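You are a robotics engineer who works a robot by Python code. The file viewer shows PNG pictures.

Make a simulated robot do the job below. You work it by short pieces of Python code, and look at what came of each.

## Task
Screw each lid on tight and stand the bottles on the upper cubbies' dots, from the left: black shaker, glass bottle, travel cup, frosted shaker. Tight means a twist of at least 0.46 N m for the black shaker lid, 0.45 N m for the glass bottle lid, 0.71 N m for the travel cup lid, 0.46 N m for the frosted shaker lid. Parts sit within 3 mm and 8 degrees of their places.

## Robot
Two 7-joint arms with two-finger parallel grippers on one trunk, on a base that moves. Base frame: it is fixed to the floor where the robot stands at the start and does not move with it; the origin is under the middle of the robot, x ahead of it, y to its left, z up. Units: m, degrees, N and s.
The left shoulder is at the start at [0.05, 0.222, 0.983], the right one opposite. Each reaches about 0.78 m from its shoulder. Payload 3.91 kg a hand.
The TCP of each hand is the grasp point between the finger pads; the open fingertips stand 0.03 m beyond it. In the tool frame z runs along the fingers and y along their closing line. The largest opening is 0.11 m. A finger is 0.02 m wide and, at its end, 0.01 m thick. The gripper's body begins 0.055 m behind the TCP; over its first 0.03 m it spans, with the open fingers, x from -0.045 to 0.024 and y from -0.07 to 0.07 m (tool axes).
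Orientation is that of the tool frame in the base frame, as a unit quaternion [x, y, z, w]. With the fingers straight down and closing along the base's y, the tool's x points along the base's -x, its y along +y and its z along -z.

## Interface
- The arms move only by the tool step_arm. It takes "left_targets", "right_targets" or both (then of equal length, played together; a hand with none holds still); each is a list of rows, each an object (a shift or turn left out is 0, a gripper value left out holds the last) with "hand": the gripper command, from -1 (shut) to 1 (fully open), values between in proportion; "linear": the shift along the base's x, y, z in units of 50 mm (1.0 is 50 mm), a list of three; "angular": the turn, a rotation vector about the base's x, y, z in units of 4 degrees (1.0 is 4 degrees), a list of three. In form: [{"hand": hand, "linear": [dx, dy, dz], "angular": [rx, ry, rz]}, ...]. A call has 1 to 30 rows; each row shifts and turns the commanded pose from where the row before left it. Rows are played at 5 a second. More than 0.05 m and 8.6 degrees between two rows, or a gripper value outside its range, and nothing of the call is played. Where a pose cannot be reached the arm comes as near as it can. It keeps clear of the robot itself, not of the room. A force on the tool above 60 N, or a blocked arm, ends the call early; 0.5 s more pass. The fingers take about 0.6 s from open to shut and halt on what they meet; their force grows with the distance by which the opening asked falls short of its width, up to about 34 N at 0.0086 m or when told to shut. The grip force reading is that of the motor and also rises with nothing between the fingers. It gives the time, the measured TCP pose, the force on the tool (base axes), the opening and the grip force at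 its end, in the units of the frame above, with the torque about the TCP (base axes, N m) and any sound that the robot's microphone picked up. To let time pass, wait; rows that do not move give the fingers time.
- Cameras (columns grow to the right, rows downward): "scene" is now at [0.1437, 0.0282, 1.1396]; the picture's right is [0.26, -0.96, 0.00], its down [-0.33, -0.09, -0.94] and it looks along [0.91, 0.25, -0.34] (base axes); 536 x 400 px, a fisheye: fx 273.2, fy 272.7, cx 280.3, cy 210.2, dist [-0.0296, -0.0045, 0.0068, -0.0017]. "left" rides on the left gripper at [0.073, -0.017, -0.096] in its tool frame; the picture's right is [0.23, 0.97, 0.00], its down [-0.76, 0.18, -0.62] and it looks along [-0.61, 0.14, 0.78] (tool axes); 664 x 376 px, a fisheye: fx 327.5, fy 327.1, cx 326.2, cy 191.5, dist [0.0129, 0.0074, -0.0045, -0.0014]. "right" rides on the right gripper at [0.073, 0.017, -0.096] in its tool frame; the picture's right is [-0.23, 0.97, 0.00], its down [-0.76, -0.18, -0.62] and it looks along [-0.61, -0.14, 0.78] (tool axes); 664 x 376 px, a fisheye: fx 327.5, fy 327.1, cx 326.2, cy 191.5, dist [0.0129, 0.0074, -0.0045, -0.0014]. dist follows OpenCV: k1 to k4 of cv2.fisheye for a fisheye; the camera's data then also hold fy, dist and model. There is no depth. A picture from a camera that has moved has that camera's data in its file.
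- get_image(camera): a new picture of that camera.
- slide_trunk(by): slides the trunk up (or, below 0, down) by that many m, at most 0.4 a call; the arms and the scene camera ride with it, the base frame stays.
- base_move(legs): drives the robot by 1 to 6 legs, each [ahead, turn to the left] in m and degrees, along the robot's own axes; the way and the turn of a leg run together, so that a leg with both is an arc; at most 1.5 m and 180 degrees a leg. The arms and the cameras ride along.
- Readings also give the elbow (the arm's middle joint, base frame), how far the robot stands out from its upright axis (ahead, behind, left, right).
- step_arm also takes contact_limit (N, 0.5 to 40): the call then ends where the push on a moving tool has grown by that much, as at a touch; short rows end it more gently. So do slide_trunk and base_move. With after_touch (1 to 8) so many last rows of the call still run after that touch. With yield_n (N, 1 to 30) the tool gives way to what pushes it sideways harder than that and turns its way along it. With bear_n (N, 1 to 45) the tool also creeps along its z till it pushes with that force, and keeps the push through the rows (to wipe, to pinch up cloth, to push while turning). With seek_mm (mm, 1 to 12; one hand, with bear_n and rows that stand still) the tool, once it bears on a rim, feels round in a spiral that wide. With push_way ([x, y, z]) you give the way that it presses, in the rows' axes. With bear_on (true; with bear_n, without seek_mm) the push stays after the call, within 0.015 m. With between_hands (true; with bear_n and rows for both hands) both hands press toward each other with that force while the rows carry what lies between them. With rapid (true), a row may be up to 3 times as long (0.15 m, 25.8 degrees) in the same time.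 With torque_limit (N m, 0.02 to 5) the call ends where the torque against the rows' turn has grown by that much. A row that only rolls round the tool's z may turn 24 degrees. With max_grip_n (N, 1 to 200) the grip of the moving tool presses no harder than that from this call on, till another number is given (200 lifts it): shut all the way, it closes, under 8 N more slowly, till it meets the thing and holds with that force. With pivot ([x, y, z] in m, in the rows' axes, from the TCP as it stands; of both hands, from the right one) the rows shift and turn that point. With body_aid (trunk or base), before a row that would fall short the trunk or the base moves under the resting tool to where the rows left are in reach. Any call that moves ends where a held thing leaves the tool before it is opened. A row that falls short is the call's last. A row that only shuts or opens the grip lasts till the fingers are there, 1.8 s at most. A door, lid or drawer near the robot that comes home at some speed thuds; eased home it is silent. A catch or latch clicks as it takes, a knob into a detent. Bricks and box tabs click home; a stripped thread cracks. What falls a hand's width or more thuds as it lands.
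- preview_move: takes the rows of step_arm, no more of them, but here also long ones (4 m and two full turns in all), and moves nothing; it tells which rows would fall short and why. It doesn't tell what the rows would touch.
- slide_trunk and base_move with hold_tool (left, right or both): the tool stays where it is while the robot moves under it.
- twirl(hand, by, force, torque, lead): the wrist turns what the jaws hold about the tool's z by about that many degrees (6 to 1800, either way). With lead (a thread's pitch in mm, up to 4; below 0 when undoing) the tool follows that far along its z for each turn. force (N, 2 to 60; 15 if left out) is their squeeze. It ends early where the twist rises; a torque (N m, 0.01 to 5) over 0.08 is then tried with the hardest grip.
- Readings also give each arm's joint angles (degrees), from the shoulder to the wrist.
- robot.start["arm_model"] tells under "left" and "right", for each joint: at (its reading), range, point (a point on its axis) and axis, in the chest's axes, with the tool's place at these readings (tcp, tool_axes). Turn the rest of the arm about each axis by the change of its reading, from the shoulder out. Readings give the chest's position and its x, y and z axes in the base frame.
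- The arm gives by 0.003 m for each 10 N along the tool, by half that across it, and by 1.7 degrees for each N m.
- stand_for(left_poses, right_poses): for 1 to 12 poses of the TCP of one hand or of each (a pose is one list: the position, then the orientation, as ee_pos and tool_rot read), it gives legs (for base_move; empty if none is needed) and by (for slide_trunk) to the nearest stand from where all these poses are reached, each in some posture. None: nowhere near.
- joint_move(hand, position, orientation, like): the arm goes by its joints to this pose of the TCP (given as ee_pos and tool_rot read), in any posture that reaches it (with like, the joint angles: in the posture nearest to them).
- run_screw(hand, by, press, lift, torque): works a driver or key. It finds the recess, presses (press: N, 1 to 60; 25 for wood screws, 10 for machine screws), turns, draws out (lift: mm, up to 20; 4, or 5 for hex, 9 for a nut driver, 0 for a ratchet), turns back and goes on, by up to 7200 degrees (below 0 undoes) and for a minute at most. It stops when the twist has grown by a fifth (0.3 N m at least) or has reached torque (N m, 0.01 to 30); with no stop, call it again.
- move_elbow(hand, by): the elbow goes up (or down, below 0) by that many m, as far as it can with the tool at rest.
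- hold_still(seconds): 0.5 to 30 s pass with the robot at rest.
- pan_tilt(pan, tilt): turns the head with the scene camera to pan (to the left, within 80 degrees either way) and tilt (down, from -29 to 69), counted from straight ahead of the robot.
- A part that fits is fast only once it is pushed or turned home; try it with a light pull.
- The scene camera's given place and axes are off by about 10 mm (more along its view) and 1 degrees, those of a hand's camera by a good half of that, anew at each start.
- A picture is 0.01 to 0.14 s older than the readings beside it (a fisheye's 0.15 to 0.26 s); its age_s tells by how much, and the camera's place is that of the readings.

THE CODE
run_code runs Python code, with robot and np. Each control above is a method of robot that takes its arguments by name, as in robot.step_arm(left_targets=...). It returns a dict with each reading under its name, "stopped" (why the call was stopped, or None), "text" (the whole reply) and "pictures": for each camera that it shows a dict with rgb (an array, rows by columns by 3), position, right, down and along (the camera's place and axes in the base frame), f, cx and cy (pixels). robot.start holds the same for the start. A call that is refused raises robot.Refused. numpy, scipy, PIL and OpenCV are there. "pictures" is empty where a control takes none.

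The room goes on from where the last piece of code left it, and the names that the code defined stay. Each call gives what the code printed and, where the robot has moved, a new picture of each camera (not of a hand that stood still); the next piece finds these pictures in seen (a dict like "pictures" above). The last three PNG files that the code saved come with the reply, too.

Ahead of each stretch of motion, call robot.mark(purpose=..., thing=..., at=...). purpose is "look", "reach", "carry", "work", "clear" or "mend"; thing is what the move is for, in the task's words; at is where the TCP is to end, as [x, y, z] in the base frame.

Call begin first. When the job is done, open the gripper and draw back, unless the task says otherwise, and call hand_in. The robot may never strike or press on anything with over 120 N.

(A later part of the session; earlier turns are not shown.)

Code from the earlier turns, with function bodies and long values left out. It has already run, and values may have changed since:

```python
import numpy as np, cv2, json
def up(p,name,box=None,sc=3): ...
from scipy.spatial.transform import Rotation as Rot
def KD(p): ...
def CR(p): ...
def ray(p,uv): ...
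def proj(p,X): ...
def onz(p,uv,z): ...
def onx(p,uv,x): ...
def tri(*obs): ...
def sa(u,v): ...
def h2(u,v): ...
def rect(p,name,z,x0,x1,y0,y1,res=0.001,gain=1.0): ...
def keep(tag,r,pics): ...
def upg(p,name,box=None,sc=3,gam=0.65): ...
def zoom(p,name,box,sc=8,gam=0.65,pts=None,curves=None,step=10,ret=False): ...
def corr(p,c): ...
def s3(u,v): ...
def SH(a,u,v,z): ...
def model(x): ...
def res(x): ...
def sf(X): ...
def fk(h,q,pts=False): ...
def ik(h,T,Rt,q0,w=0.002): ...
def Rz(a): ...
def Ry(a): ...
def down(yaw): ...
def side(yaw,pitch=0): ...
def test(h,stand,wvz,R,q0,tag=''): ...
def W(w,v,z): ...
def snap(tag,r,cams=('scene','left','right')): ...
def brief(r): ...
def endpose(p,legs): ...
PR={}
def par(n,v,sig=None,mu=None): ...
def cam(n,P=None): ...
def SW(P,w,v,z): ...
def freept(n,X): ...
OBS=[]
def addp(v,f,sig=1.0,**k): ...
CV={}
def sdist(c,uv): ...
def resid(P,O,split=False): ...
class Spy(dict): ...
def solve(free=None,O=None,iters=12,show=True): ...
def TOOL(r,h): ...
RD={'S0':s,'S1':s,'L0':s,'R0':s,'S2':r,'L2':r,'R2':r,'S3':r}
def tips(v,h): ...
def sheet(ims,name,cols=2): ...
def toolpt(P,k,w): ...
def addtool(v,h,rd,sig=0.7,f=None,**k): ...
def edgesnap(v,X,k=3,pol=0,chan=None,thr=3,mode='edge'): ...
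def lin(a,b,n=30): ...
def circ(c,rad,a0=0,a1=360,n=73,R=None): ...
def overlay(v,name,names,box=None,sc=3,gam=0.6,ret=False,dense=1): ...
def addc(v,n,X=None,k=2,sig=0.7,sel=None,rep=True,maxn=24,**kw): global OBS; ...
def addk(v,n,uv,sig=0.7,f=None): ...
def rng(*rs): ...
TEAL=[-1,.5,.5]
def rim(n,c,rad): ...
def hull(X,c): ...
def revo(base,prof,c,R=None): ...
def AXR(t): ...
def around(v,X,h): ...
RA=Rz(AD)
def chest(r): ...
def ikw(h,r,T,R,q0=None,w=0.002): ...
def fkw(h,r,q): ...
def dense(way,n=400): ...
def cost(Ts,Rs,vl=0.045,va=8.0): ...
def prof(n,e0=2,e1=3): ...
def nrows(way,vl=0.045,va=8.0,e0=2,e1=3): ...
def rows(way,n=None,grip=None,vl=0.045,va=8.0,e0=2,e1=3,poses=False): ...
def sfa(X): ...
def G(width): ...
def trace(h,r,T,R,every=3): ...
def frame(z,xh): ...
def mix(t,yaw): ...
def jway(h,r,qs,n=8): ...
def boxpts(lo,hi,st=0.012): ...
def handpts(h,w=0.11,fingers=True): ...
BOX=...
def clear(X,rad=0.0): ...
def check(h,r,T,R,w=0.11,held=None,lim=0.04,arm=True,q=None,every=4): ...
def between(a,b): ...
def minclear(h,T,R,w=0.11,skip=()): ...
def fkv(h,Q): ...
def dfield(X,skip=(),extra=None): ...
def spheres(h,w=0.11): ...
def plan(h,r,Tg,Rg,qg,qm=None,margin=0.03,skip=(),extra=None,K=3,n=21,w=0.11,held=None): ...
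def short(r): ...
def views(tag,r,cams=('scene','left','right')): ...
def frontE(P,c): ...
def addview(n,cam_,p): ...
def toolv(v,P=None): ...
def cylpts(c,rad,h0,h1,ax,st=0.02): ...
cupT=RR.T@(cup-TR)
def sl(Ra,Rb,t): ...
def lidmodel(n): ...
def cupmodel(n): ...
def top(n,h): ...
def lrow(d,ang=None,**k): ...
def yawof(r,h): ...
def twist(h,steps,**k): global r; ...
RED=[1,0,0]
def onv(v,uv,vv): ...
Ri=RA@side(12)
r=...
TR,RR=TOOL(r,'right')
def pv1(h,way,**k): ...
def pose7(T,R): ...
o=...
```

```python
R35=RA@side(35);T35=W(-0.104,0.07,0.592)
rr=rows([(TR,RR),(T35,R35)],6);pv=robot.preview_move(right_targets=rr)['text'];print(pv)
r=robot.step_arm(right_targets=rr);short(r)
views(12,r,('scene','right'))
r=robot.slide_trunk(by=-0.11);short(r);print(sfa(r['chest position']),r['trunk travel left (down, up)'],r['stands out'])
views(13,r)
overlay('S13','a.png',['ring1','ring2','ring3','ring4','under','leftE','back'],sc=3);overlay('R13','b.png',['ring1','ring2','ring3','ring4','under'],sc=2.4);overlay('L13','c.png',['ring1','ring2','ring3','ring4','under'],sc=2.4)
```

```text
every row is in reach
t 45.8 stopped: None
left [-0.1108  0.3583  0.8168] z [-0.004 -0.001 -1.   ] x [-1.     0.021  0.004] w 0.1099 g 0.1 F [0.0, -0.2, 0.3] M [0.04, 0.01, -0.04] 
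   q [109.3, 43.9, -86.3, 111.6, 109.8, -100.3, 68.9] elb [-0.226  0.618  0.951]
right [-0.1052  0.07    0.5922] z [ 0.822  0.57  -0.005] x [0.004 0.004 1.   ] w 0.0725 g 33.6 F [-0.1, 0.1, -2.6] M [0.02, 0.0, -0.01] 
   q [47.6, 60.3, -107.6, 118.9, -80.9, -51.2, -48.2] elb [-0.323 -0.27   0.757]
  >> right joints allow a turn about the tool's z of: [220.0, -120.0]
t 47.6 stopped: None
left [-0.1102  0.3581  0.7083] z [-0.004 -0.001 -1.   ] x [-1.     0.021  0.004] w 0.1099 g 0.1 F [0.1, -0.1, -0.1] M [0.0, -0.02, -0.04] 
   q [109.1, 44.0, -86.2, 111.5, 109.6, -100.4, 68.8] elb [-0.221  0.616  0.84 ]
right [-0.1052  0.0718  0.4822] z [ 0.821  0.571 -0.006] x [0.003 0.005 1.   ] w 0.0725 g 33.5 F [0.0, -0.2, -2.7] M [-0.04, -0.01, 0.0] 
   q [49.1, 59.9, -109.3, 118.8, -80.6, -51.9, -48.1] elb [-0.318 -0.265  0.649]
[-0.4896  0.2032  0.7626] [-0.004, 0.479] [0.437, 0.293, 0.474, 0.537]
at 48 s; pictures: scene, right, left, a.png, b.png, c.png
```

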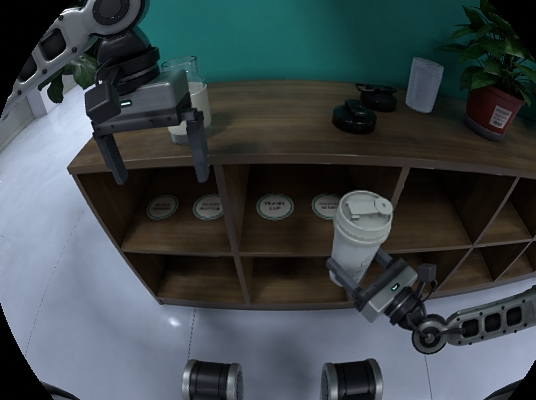

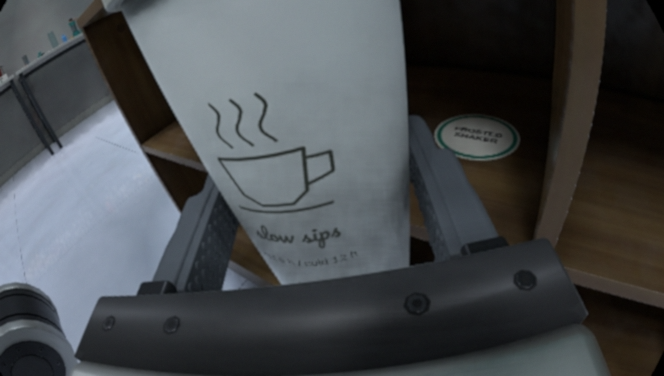

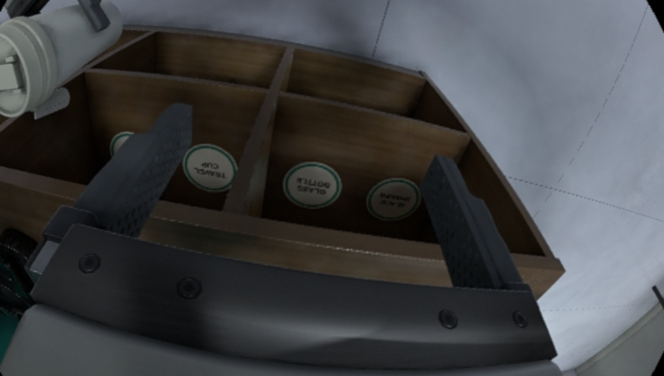

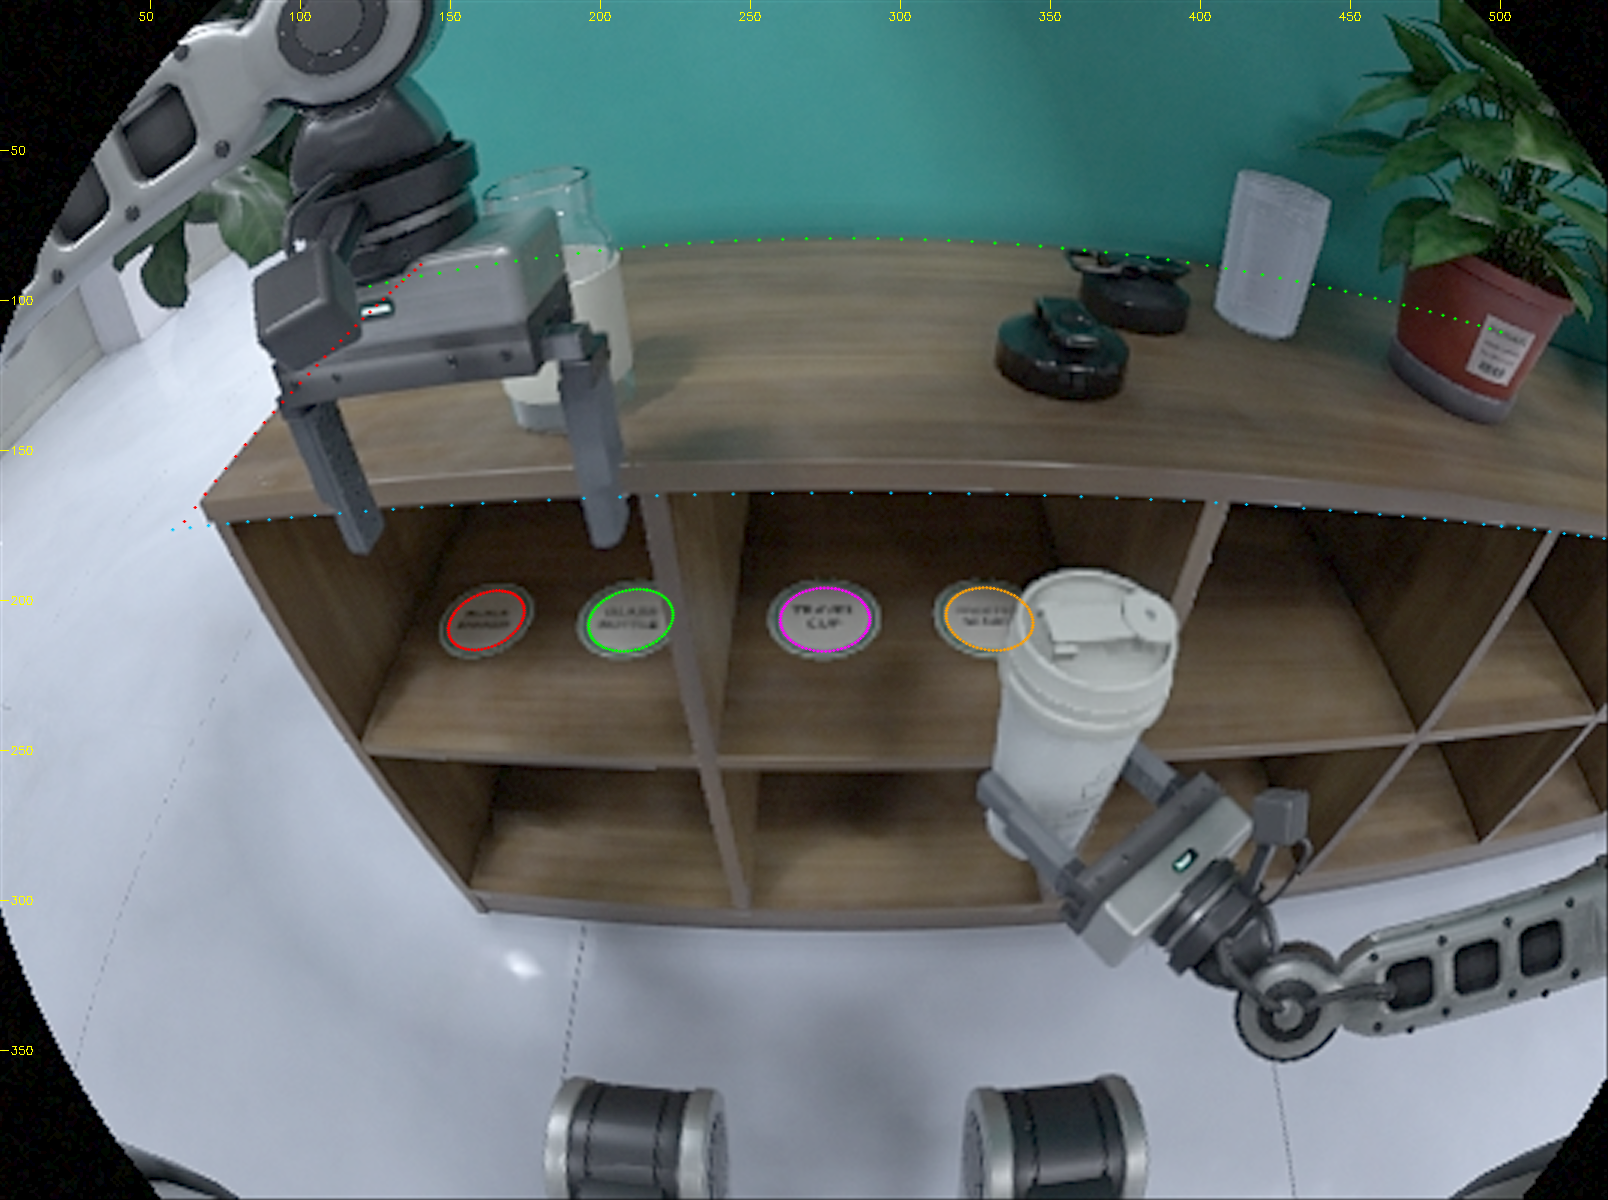

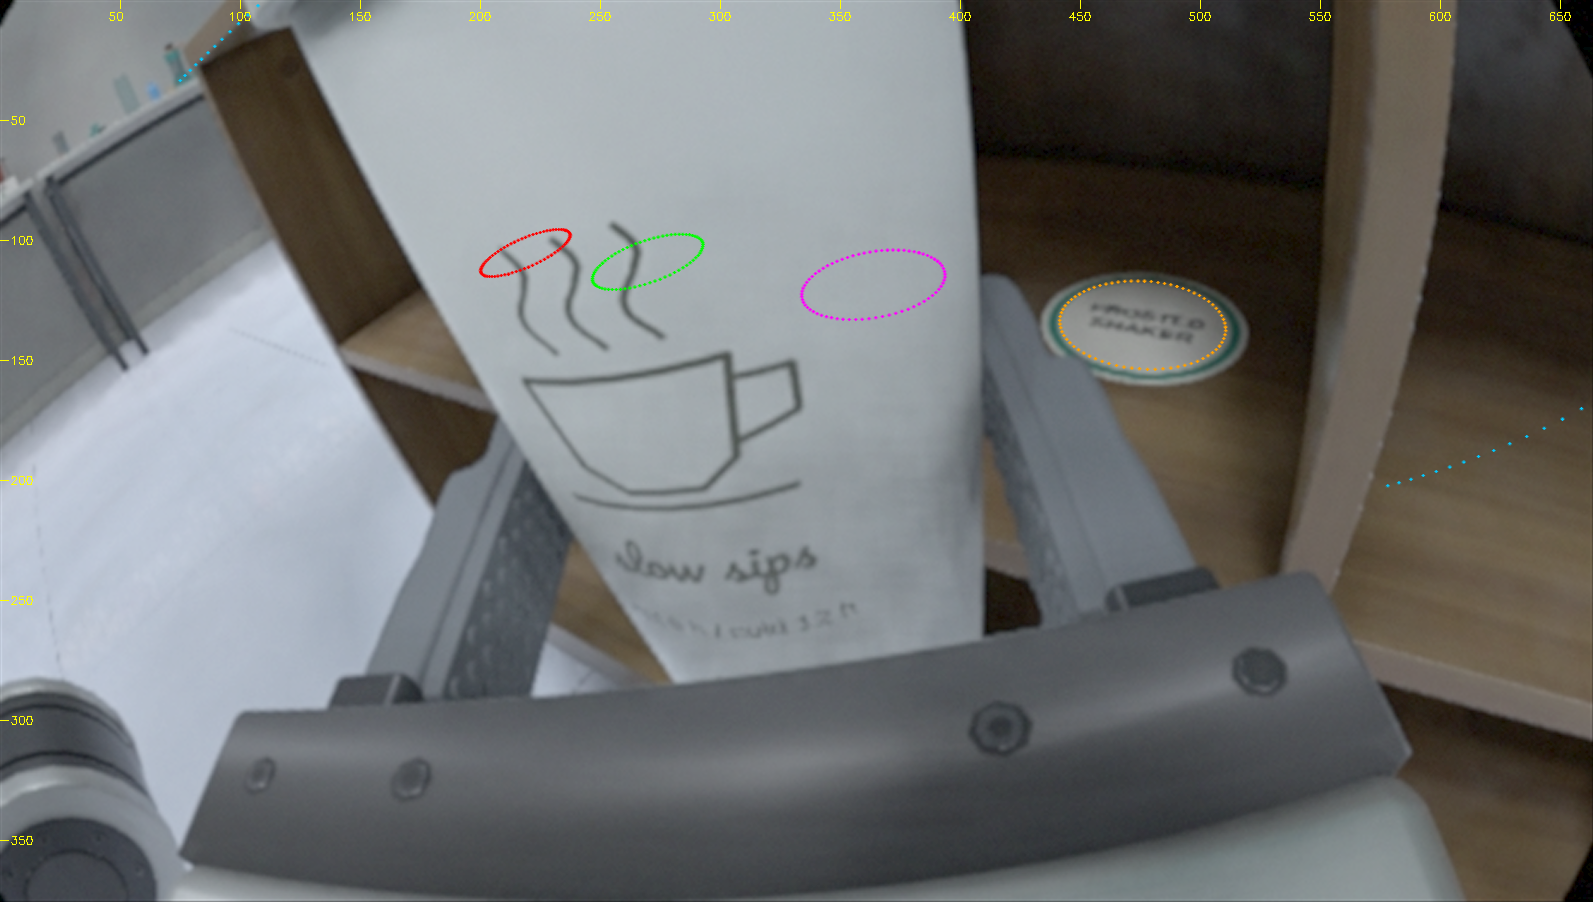

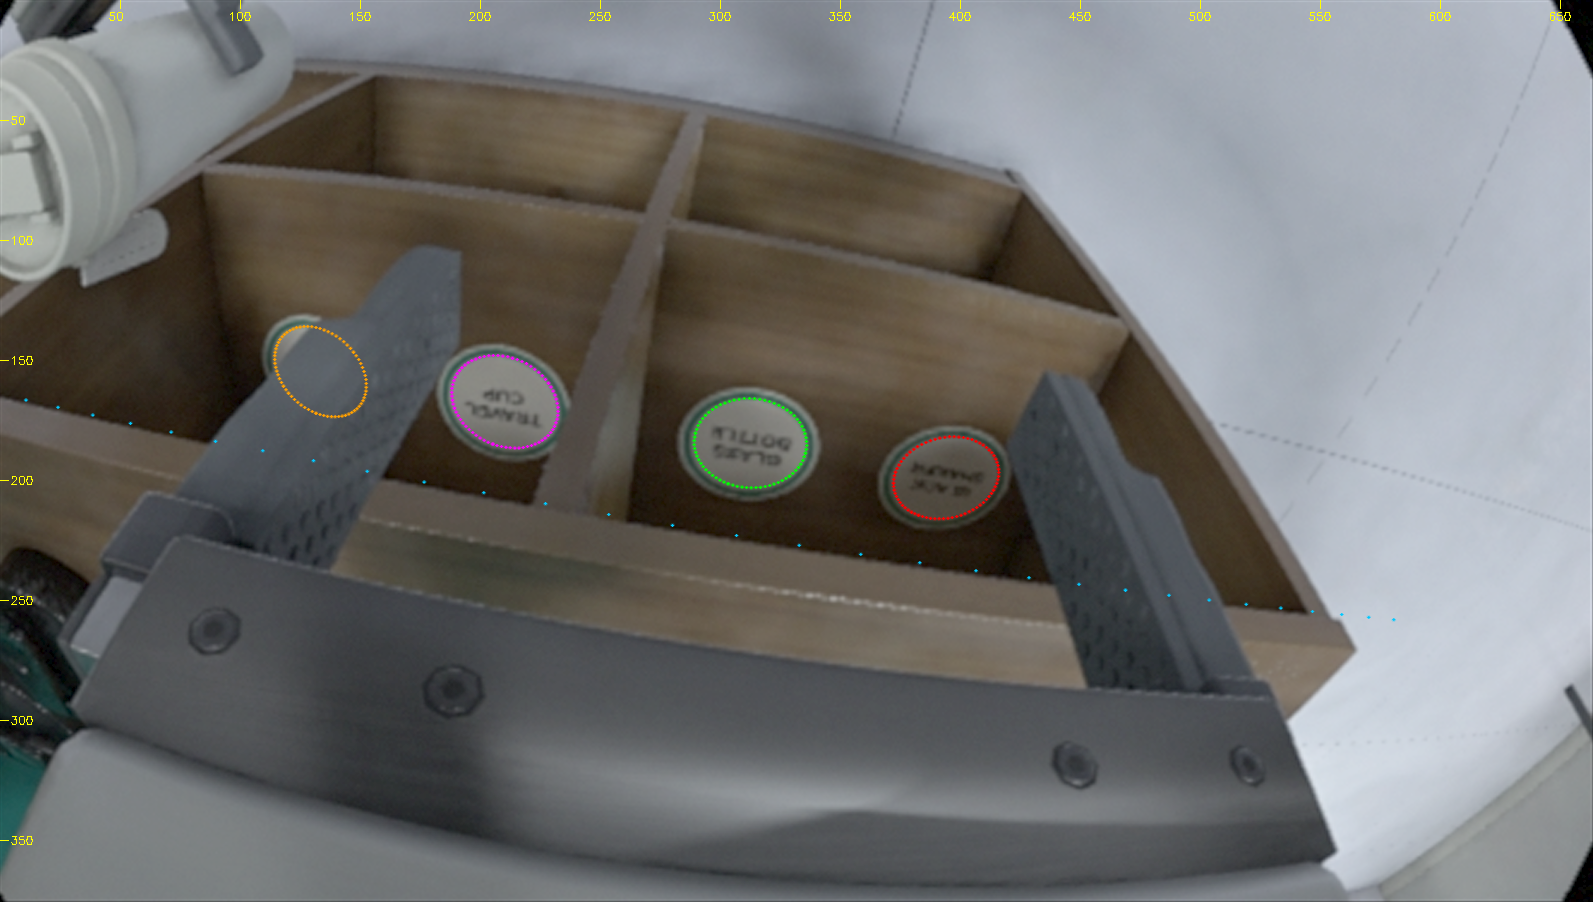

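```python
par('zd',0.36,0.01);PR['rd'][0]=0.05
vis={'S13':dict(a='1',b='2',c='3',d='4'),}
selD={('S13','1'):None,('S13','2'):lambda u,v:u<220,('S13','3'):None,('S13','4'):lambda u,v:u<331,('L13','1'):lambda u,v:u<416,('L13','2'):None,('L13','3'):lambda u,v:(u>186)&(u<229),('R13','4'):lambda u,v:(u>462)|(v<135),
 ('S11','1'):None,('S11','2'):lambda u,v:u<227,('L11','1'):lambda u,v:v<161,('L11','2'):lambda u,v:v<152,('L11','3'):lambda u,v:v<130}
for it in range(2):
    for (v,i),se in selD.items():
        addc(v,'ring'+i,k=1.5,pol=1,chan=RED,sel=se,sig=0.6,maxn=16)
        if v[0]!='S': addc(v,'dot'+i,k=1.5,pol=1,chan=RED,sel=se,sig=0.6,maxn=16)
    for v,se in dict(S13=rng((228,395),(415,510)),S11=rng((100,220),(240,265),(345,385),(400,490)),L13=rng((165,218),(265,435)),R11=rng((40,160),(410,605))).items(): addc(v,'under',k=2,sel=se,maxn=12)
    for v,se in dict(S13=rng((215,350)),S11=rng((215,345))).items(): addc(v,'back',k=2,chan=TEAL,sel=se,maxn=8)
    for v in('S11','S13'): addc(v,'lidA',k=2,pol=-1,sel=lambda u,v,y={'S11':158,'S13':114}[v]:v>y,maxn=12);addc(v,'frost',k=2,chan=[1,0,0],pol=1,maxn=20)
    addc('L10','glassr',k=2,mode='dark');addc('L10','lidS',k=2,pol=1);addc('L10','back',k=2,chan=TEAL,sel=rng((5,70),(160,430)),maxn=10);addc('L10','leftE',k=2,sel=lambda u,v:(v>72)&(v<175),maxn=8)
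    solve(show=['scene','left','right','zd','zt','zu','rd','rg','dot1','dot2','dot3','dot4','frost','lidS','glassr','a','u0'] if it else False)
for i in '1234': print(sfa([*PR['dot'+i],0]))
TR,RR=toolv('R13');b=TR+RR@cupT;par('cup13',[*b,0,0],[.004,.004,.002,.03,.03]);cupmodel('cup13')
for k in(4,2):
    addc('R13','cup13',k=k,pol=1,sel=lambda u,v:((v<110)|(u<300)&(v<170))&(v>22),maxn=30)
    addc('L13','cup13',k=k,sel=lambda u,v:(u>60)&(v>10)&~((u>80)&(u<112)&(v<32)),maxn=20,pol=1)
    addc('S13','cup13',k=k,pol=1,sel=lambda u,v:((v>225)&(v<253))|((v>270)&(u<345)),maxn=20)
    solve(free=['cup13','v_R13','v_L13','v_S13'],show=['cup13'])
TR,RR=toolv('R13');print('cup in tool',RR.T@(PR['cup13'][:3]-TR),RR.T@AXR(PR['cup13'][3:])[:,2],cupT)
sheet([overlay('L13',None,['cup13'],(0,0,200,150),4,ret=True),overlay('S13',None,['cup13'],(300,170,460,290),5,ret=True)],'a.png')
```

```text
rms 0.55 2468
scene [-0.0212 -0.0014  0.0004 -0.002  -0.0012 -0.0107] +- [1.1 1.1 1.  0.6 0.6 0.7]
left [-0.0053  0.0075  0.0001  0.0047 -0.0001 -0.0003] +- [1.2 1.1 1.1 0.3 0.4 0.5]
right [-0.0071 -0.0015 -0.0035  0.0034 -0.0032 -0.0012] +- [1.2 1.1 1.  0.3 0.3 0.6]
a [0.2325] +- [1.]
u0 [0.5467] +- [0.6]
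zt [0.6355] +- [0.5]
zu [0.6155] +- [0.7]
zd [0.3602] +- [1.2]
rd [0.0507] +- [0.2]
dot1 [0.5568 0.6956] +- [1.  1.1]
dot2 [0.5909 0.5504] +- [1.  0.8]
dot3 [0.632  0.3761] +- [1.1 0.5]
dot4 [0.6672 0.2304] +- [1.2 0.6]
glassr [0.5175 0.505  0.7838 0.0295] +- [0.4 0.4 0.6 0.1]
frost [0.803  0.0362 0.1272 0.0367 0.0413] +- [0.9 0.5 0.7 0.4 0.5]
lidS [0.6969 0.6616 0.0353 0.0312] +- [0.7 0.7 0.3 0.8]
rg [0.041] +- [0.2]
rms 0.55 2471
[0.1538 0.548  0.    ]
[0.1534 0.3988 0.    ]
[0.1531 0.2198 0.    ]
[0.1536 0.0699 0.    ]
cup13 [ 0.4228  0.1794  0.4191 -0.0142  0.0107] +- [0.5 0.6 1.1 6.1 4.1]
rms 0.66 309
cup13 [ 0.4229  0.1795  0.4192 -0.0131  0.0084] +- [0.5 0.6 1.  5.6 3.9]
rms 0.44 308
cup in tool [-0.0641  0.      0.0104] [ 0.9999 -0.0007  0.0117] [-0.0632  0.0005  0.0117]
at 48 s; pictures: a.png
```

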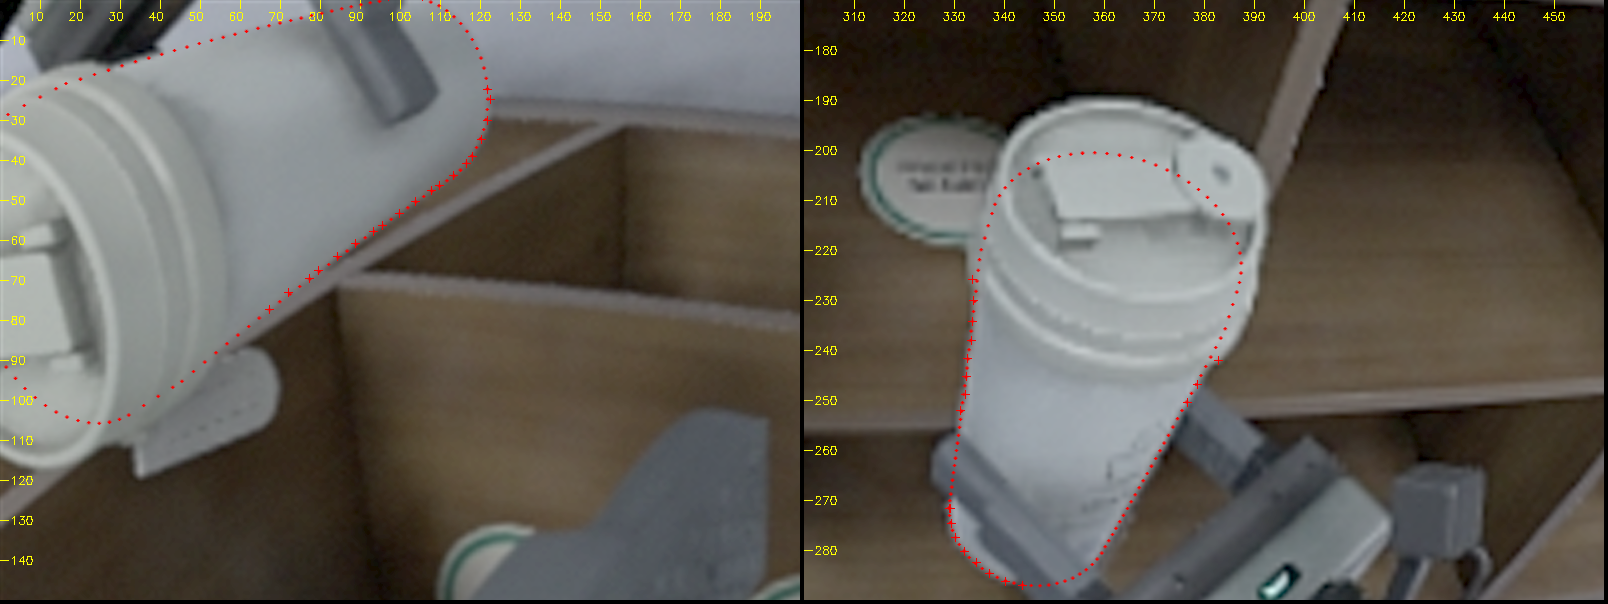

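```python
ZD=PR['zd'][0];ZU=PR['zu'][0];ZT=PR['zt'][0]
BOX['top']=([0,-1.5,ZU],[.38,.654,ZT]);BOX['floor']=([0,-1.5,ZD-.02],[.38,.654,ZD])
cupT=np.array([-0.0637,0.0002,0.011])
Rf=RA@side(24);dot=np.array([*PR['dot3'],ZD]);Tf=dot-Rf@cupT
heldR=np.r_[cylpts(cupT,0.036,0,0.07,[1,0,0]),cylpts(cupT,0.046,0.07,0.195,[1,0,0]),[[0.04,0.078*np.sin(np.radians(30)),0.011+0.078*np.cos(np.radians(30))],[0.09,0.03,0.062]]]
way=[(TR,RR),(W(-0.085,0.083,0.46),R35),(W(0.0,0.135,0.452),RA@side(32)),(Tf+RA@[-.05,-.025,.016],RA@side(26)),(Tf+[0,0,.007],Rf)]
rr,T2,R2=rows(way,13,poses=True);check('right',r,T2,R2,0.072,heldR,every=4)
pv=robot.preview_move(right_targets=rr)['text'];print(pv)
if 'every row' in pv:
    r=robot.step_arm(right_targets=rr);short(r);views(14,r)
    TR,RR=toolv('R14');b=TR+RR@cupT;print('cup base - dot',RA.T@(b-dot));par('cup14',[*b,0,0],[.002,.002,.001,.01,.01]);cupmodel('cup14')
    sheet([overlay('L14',None,['cup14','dot3','ring3'],(140,90,280,220),6,ret=True),overlay('S14',None,['cup14','dot3'],(235,150,340,247),8,ret=True)],'a.png')
```

```text
0 [-0.104  0.071  0.483] [  49.   60. -109.  119.  -80.  -52.  -48.] e0 elb [-0.32 -0.27  0.65]
4 [-0.041  0.11   0.455] [  51.   46. -106.  104.  -74.  -51.  -47.] e0 elb [-0.27 -0.22  0.62]
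8 [0.056 0.169 0.445] [  54.   27. -102.   82.  -64.  -48.  -47.] e0 elb [-0.22 -0.14  0.6 ]
12 [0.137 0.212 0.432] [  56.    9. -102.   52.  -64.  -42.  -37.] e0 elb [-0.2  -0.04  0.59]
13 [0.143 0.215 0.431] [  56.    7. -102.   49.  -65.  -42.  -35.] e0 elb [-0.2  -0.04  0.59]
right {('hand', 'floor'): (0.026, 13), ('hand', 'div1'): (0.029, 13), ('held', 'top'): (0.029, 3), ('held', 'floor'): (0.007, 13), ('held', 'div1'): (0.034, 13), ('arm', 'floor'): (0.032, 13)}
every row is in reach
t 51.4 stopped: None
left [-0.111   0.3598  0.7081] z [-0.004 -0.001 -1.   ] x [-1.     0.021  0.004] w 0.1099 g 0.0 F [0.5, 0.2, 0.1] M [-0.02, -0.02, -0.01] 
   q [109.1, 44.0, -86.2, 111.5, 109.6, -100.4, 68.8] elb [-0.226  0.616  0.841]
right [0.1413 0.2147 0.4289] z [0.914 0.407 0.003] x [-0.003 -0.002  1.   ] w 0.0725 g 33.6 F [0.1, -0.7, -2.3] M [0.0, 0.05, 0.0] 
   q [54.0, 7.0, -98.0, 48.3, -68.9, -40.3, -35.2] elb [-0.202 -0.036  0.587]
  >> right joints allow a turn about the tool's z of: [210.0, -150.0]
cup base - dot [-0.0008  0.0006  0.0055]
at 51 s; pictures: scene, right, a.png
```

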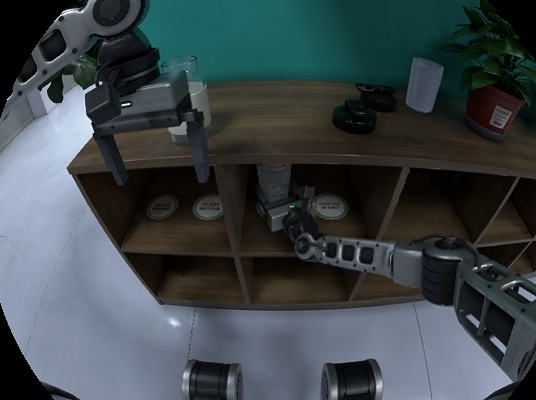

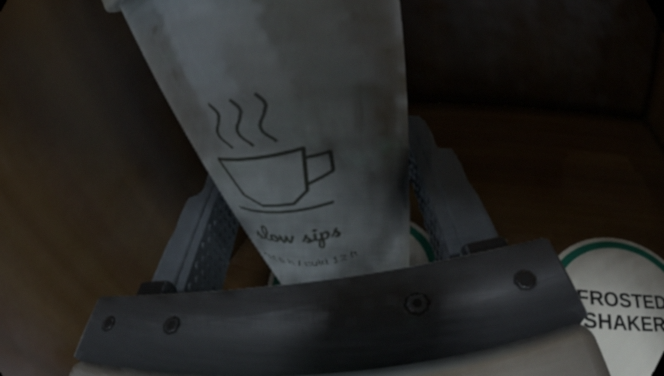

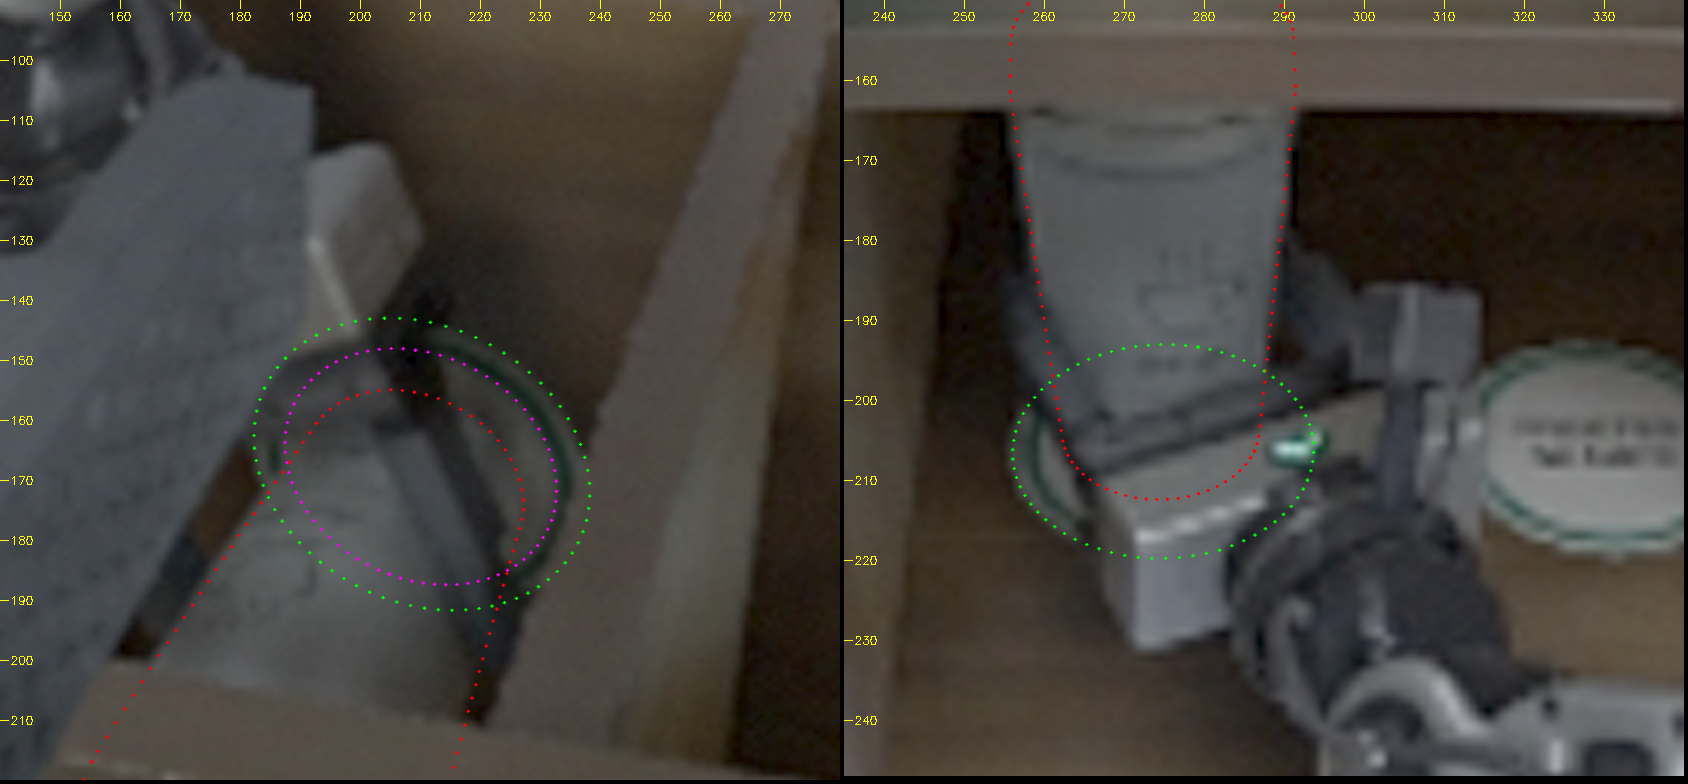

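```python
for it in range(2):
    addc('R14','ring4',X=circ([*PR['dot4'],ZD],PR['rg'][0],n=181),k=4,pol=1,chan=RED,sel=lambda u,v:(v<275)&(u>570),maxn=12)
    addc('R14','dot4',X=circ([*PR['dot4'],ZD],PR['rd'][0],n=181),k=4,pol=1,chan=RED,sel=lambda u,v:((v<275)&(u>565))|((v>340)&(u>600)),maxn=12)
    se=lambda u,v:((u>413)&(u<433)&(v<260)&(v>215))
    addc('R14','ring3',X=circ([*PR['dot3'],ZD],PR['rg'][0],n=361),k=3,pol=1,chan=RED,sel=se,maxn=6,thr=1.5)
    addc('R14','dot3',X=circ([*PR['dot3'],ZD],PR['rd'][0],n=361),k=3,pol=1,chan=RED,sel=se,maxn=6,thr=1.5)
    solve(free=['v_R14','dot3','dot4','zd'],show=['v_R14','dot3','dot4','zd'])
TR,RR=toolv('R14');b=TR+RR@cupT;print('cup base - dot',RA.T@(b-[*PR['dot3'],PR['zd'][0]]))
overlay('R14','a.png',['ring3','dot3','ring4','dot4'],(230,190,664,376),3.6,gam=0.5)
```

```text
zd [0.3601] +- [0.2]
dot3 [0.6321 0.3761] +- [0.2 0.2]
dot4 [0.6674 0.2304] +- [0.3 0.2]
v_R14 [-0.0007  0.0004  0.0006 -0.0001  0.0007 -0.0004] +- [1.6 1.6 1.5 0.5 0.4 0.5]
rms 0.62 422
zd [0.36] +- [0.2]
dot3 [0.6323 0.3759] +- [0.2 0.2]
dot4 [0.6675 0.2306] +- [0.3 0.2]
v_R14 [-0.0004 -0.0006  0.0009 -0.001   0.0006 -0.0005] +- [1.6 1.6 1.5 0.4 0.4 0.5]
rms 0.66 428
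cup base - dot [-0.0022  0.0016  0.0057]
at 51 s; pictures: a.png
```

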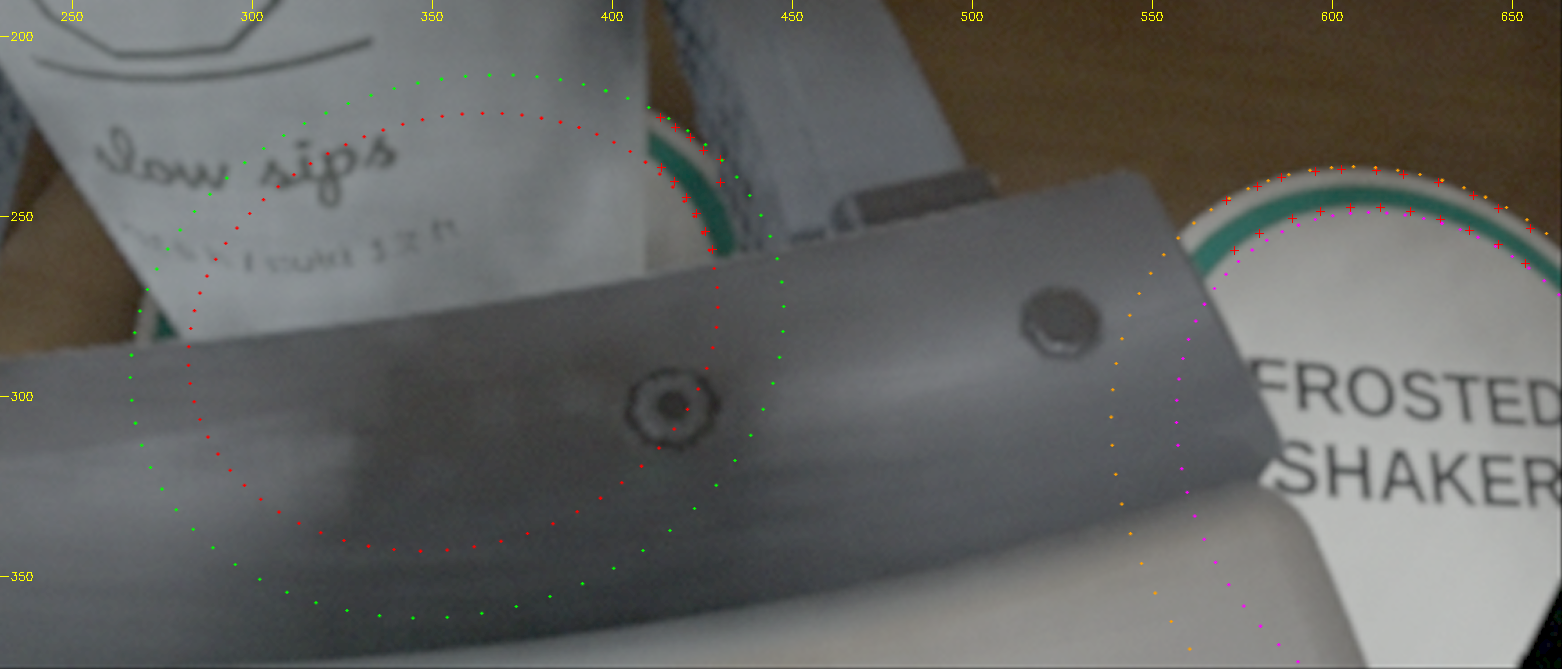

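```python
d=RA@[0.0019,-0.0013,0]
r=robot.step_arm(right_targets=[lrow(d+[0,0,-0.002])]+[lrow([0,0,-0.002])]*5,contact_limit=3);short(r);views(15,r,('right','left'))
TR,RR=toolv('R15');print('cup base - dot',RA.T@(TR+RR@cupT-[*PR['dot3'],PR['zd'][0]]))
overlay('R15','a.png',['ring3','dot3','ring4','dot4'],(230,190,664,376),3.6,gam=0.5)
```

```text
t 53.3 stopped: stopped in row 6 (right hand): the force on the tool changed by as much as was asked; the commanded pose now lies on the row's line, as far along as the tool got
left [-0.1111  0.3599  0.7081] z [-0.004 -0.001 -1.   ] x [-1.     0.021  0.004] w 0.1099 g 0.1 F [1.0, 0.1, 0.9] M [0.01, -0.02, 0.0] 
   q [109.1, 44.0, -86.2, 111.6, 109.6, -100.4, 68.8] elb [-0.226  0.616  0.841]
right [0.1445 0.2134 0.42  ] z [0.915 0.404 0.008] x [-0.008 -0.002  1.   ] w 0.0725 g 33.5 F [0.4, 0.0, -0.3] M [-0.01, -0.03, 0.0] 
   q [53.4, 5.2, -99.0, 44.0, -71.7, -40.5, -31.1] elb [-0.204 -0.028  0.581]
  >> right joints allow a turn about the tool's z of: [200.0, -150.0]
  >> stopped in row 6 (right hand): the force on the tool changed by as much as was asked; the commanded pose now lies on the row's line, as far along as the tool got
cup base - dot [ 0.0009 -0.0015 -0.0046]
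at 53 s; pictures: scene, right, a.png
```

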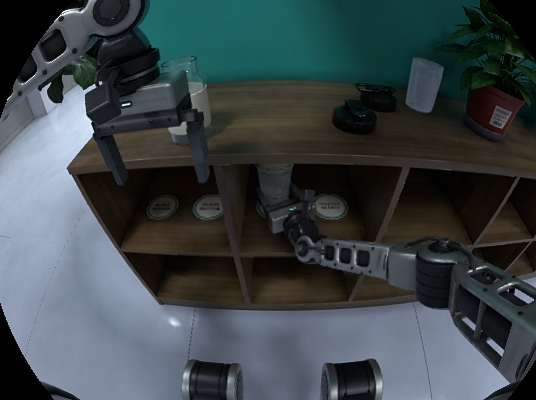

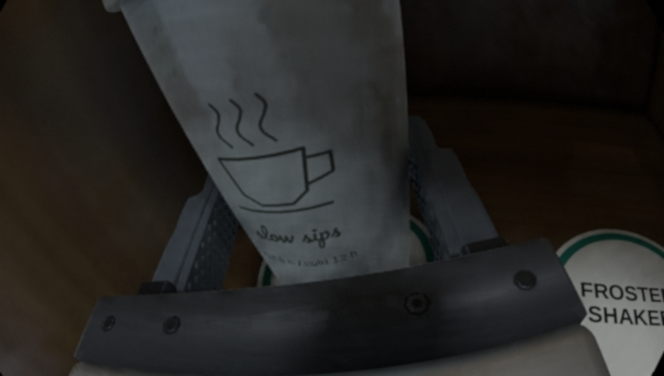

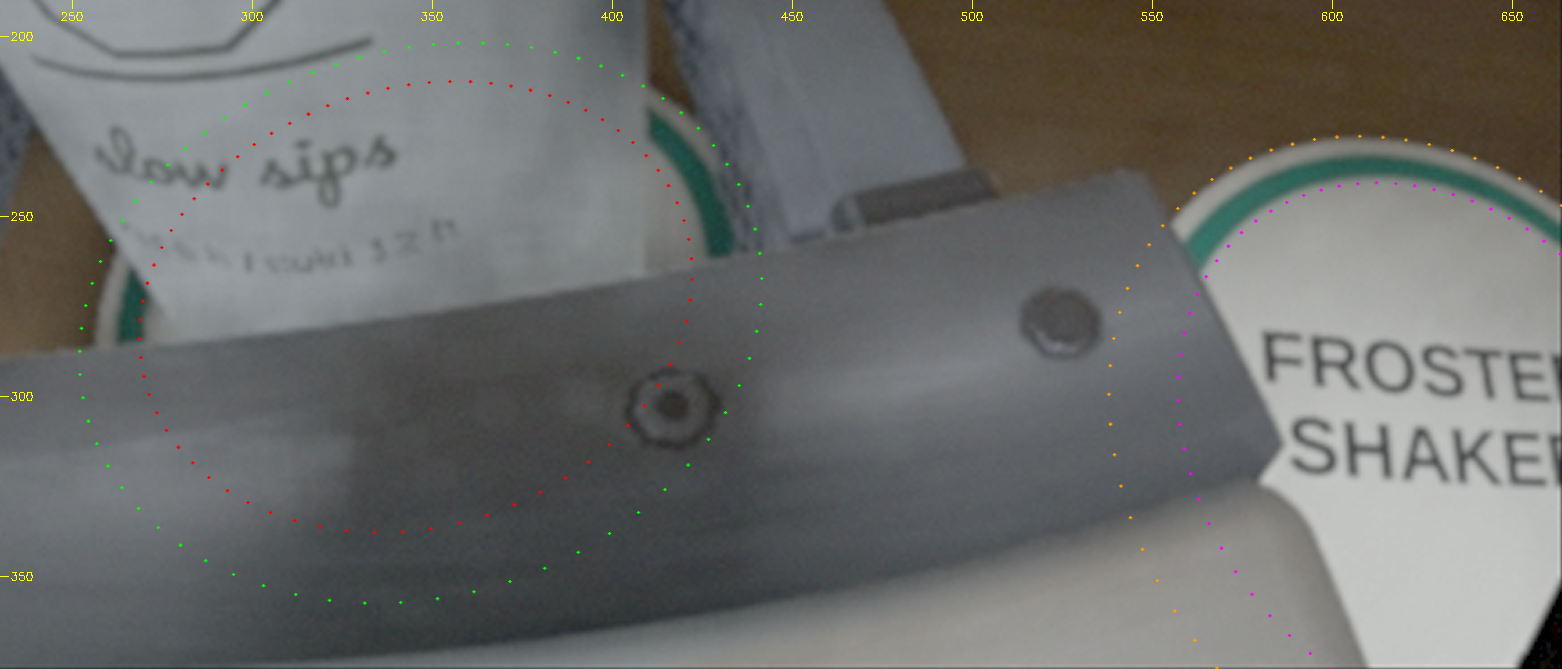

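```python
par('zd',0.358,0.001);par('rN',[0.0418,0.05],0.001)
for i in '1234':
    CV['ringN'+i]=lambda P,c,i=i:circ([*P['dot'+i],P['zd'][0]],P['rN'][0],n=145);CV['dotN'+i]=lambda P,c,i=i:circ([*P['dot'+i],P['zd'][0]],P['rN'][1],n=145)
OBS[:]=[o for o in OBS if o[0]!='R14']
def neardots(v,i,se,k=3,maxn=12,thr=1.5):
    for n,j in(('ringN',0),('dotN',1)): addc(v,n+i,X=circ([*PR['dot'+i],PR['zd'][0]],PR['rN'][j],n=361),k=k,pol=1,chan=RED,sel=se,maxn=maxn,thr=thr,sig=0.6)
for it in range(2):
    for v in('R14','R15'):
        neardots(v,'4',lambda u,v:(v<275)&(u>570));neardots(v,'3',lambda u,v:((u>413)&(u<429)&(v<256)&(v>215))|((u<271)&(v>272)&(v<283)),maxn=8)
    solve(show=['v_R14','v_R15','dot3','dot4','zd','zt','rN','right','scene'] if it else False)
for v in('R14','R15'):
    TR,RR=toolv(v);print('cup base - dot',RA.T@(TR+RR@cupT-[*PR['dot3'],PR['zd'][0]]))
for i in '1234': print(sfa([*PR['dot'+i],0]))
overlay('R15','a.png',['ringN3','dotN3','ringN4','dotN4'],(230,190,664,376),3.6,gam=0.5)
```

```text
rms 0.55 2606
scene [-0.0209 -0.0012  0.0005 -0.0021 -0.0012 -0.0107] +- [0.9 1.1 1.  0.6 0.5 0.7]
right [-0.0071 -0.0015 -0.0033  0.0033 -0.0031 -0.0013] +- [1.1 1.  0.9 0.3 0.3 0.5]
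zt [0.6356] +- [0.5]
zd [0.3587] +- [0.6]
dot3 [0.6338 0.3764] +- [0.5 0.4]
dot4 [0.6688 0.2305] +- [0.6 0.5]
v_R14 [-0.0007  0.0002  0.0006  0.0002  0.0005  0.0001] +- [1.6 1.6 1.4 0.4 0.4 0.4]
v_R15 [ 0.0002 -0.001   0.0001 -0.0005 -0.0002  0.    ] +- [1.6 1.6 1.4 0.4 0.4 0.4]
rN [0.0422 0.0501] +- [0.2 0.2]
rms 0.55 2606
cup base - dot [-0.0031  0.0005  0.0064]
cup base - dot [-0.0009 -0.0009 -0.003 ]
[0.1554 0.549  0.    ]
[0.1551 0.3994 0.    ]
[0.155  0.2197 0.    ]
[0.1553 0.0696 0.    ]
at 53 s; pictures: a.png
```

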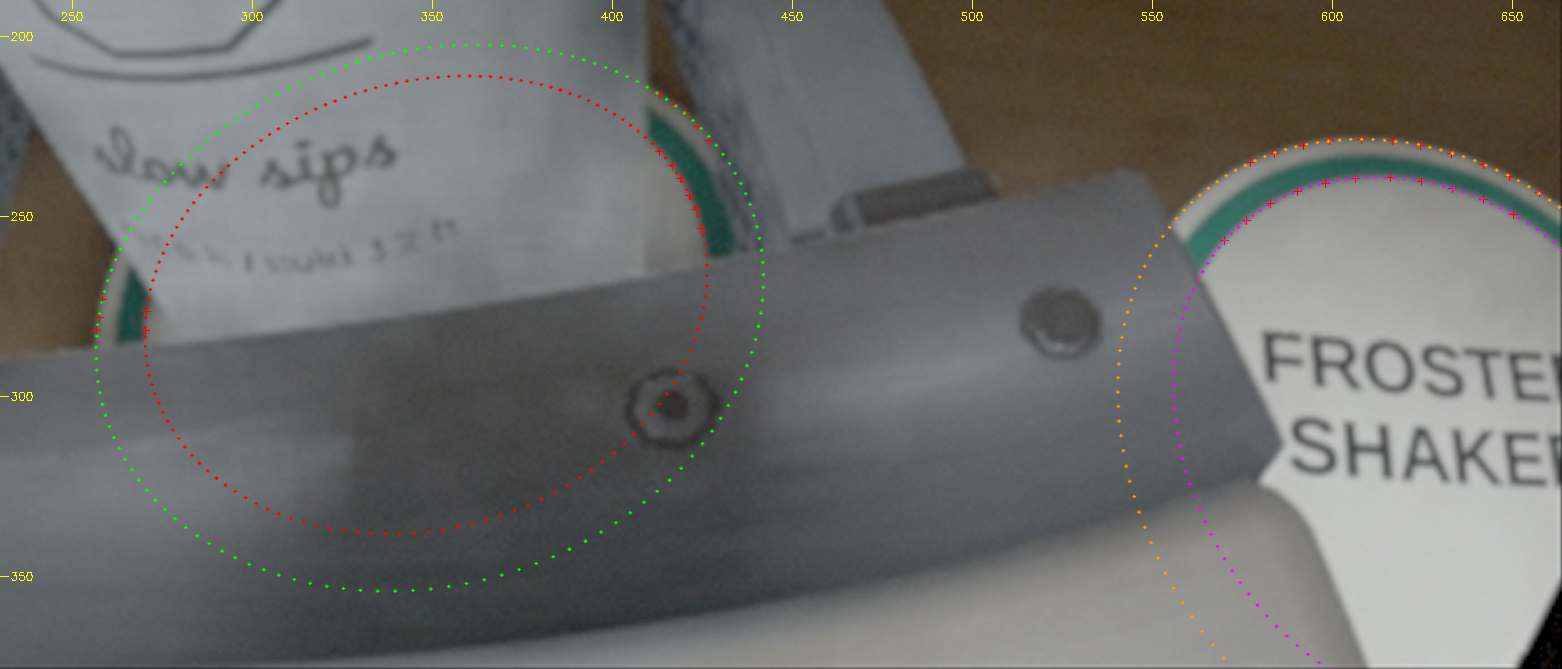

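```python
TR,RR=TOOL(r,'right')
robot.mark(purpose='clear',thing='travel cup',at=list(W(-0.11,-0.14,0.51)))
Tm=TR-RR[:,2]*0.11+[0,0,0.015]
rr=[{'hand':G(0.096)}]+rows([(TR,RR),(TR-RR[:,2]*0.05+[0,0,.004],RR),(Tm,RR)],5,e0=2,e1=1)
r=robot.step_arm(right_targets=rr);short(r);views(16,r)
par('cup16',[*PR['dot3'],PR['zd'][0],0,0],[.005,.005,.0007,.002,.002]);cupmodel('cup16')
for k in(4,2):
    addc('R16','cup16',k=k,sel=lambda u,v:v>5,maxn=36)
    neardots('R16','3',lambda u,v:v>165,maxn=20)
    solve(free=['cup16','v_R16'],show=['cup16'])
print('cup - dot',RA.T@(PR['cup16'][:3]-[*PR['dot3'],PR['zd'][0]]))
overlay('R16','a.png',['ringN3','dotN3','cup16','ringN4'],(180,0,600,250),3.6,gam=0.5);overlay('S16','b.png',['cup16'],(220,130,380,260),7)
```

```text
t 55.1 stopped: None
left [-0.1111  0.3599  0.7082] z [-0.004 -0.003 -1.   ] x [-1.     0.021  0.004] w 0.1099 g 0.1 F [-0.1, -0.3, 0.0] M [-0.01, -0.01, 0.0] 
   q [109.1, 44.0, -86.2, 111.5, 109.6, -100.4, 68.8] elb [-0.226  0.616  0.841]
right [0.0424 0.1662 0.434 ] z [0.915 0.404 0.006] x [-0.006 -0.002  1.   ] w 0.0961 g 0.0 F [0.0, -0.7, 0.4] M [-0.03, 0.0, 0.02] 
   q [47.7, 26.9, -96.6, 83.2, -63.6, -50.5, -53.5] elb [-0.241 -0.135  0.576]
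  >> right joints allow a turn about the tool's z of: [230.0, -140.0]
cup16 [ 0.6304  0.3732  0.3588 -0.0006 -0.0012] +- [0.4 0.4 0.7 1.8 1.8]
rms 0.85 76
cup16 [ 0.6305  0.373   0.3588 -0.0005 -0.0015] +- [0.4 0.4 0.5 1.8 1.8]
rms 0.92 76
cup - dot [-0.0041 -0.0026  0.0001]
at 55 s; pictures: scene, right, a.png, b.png
```

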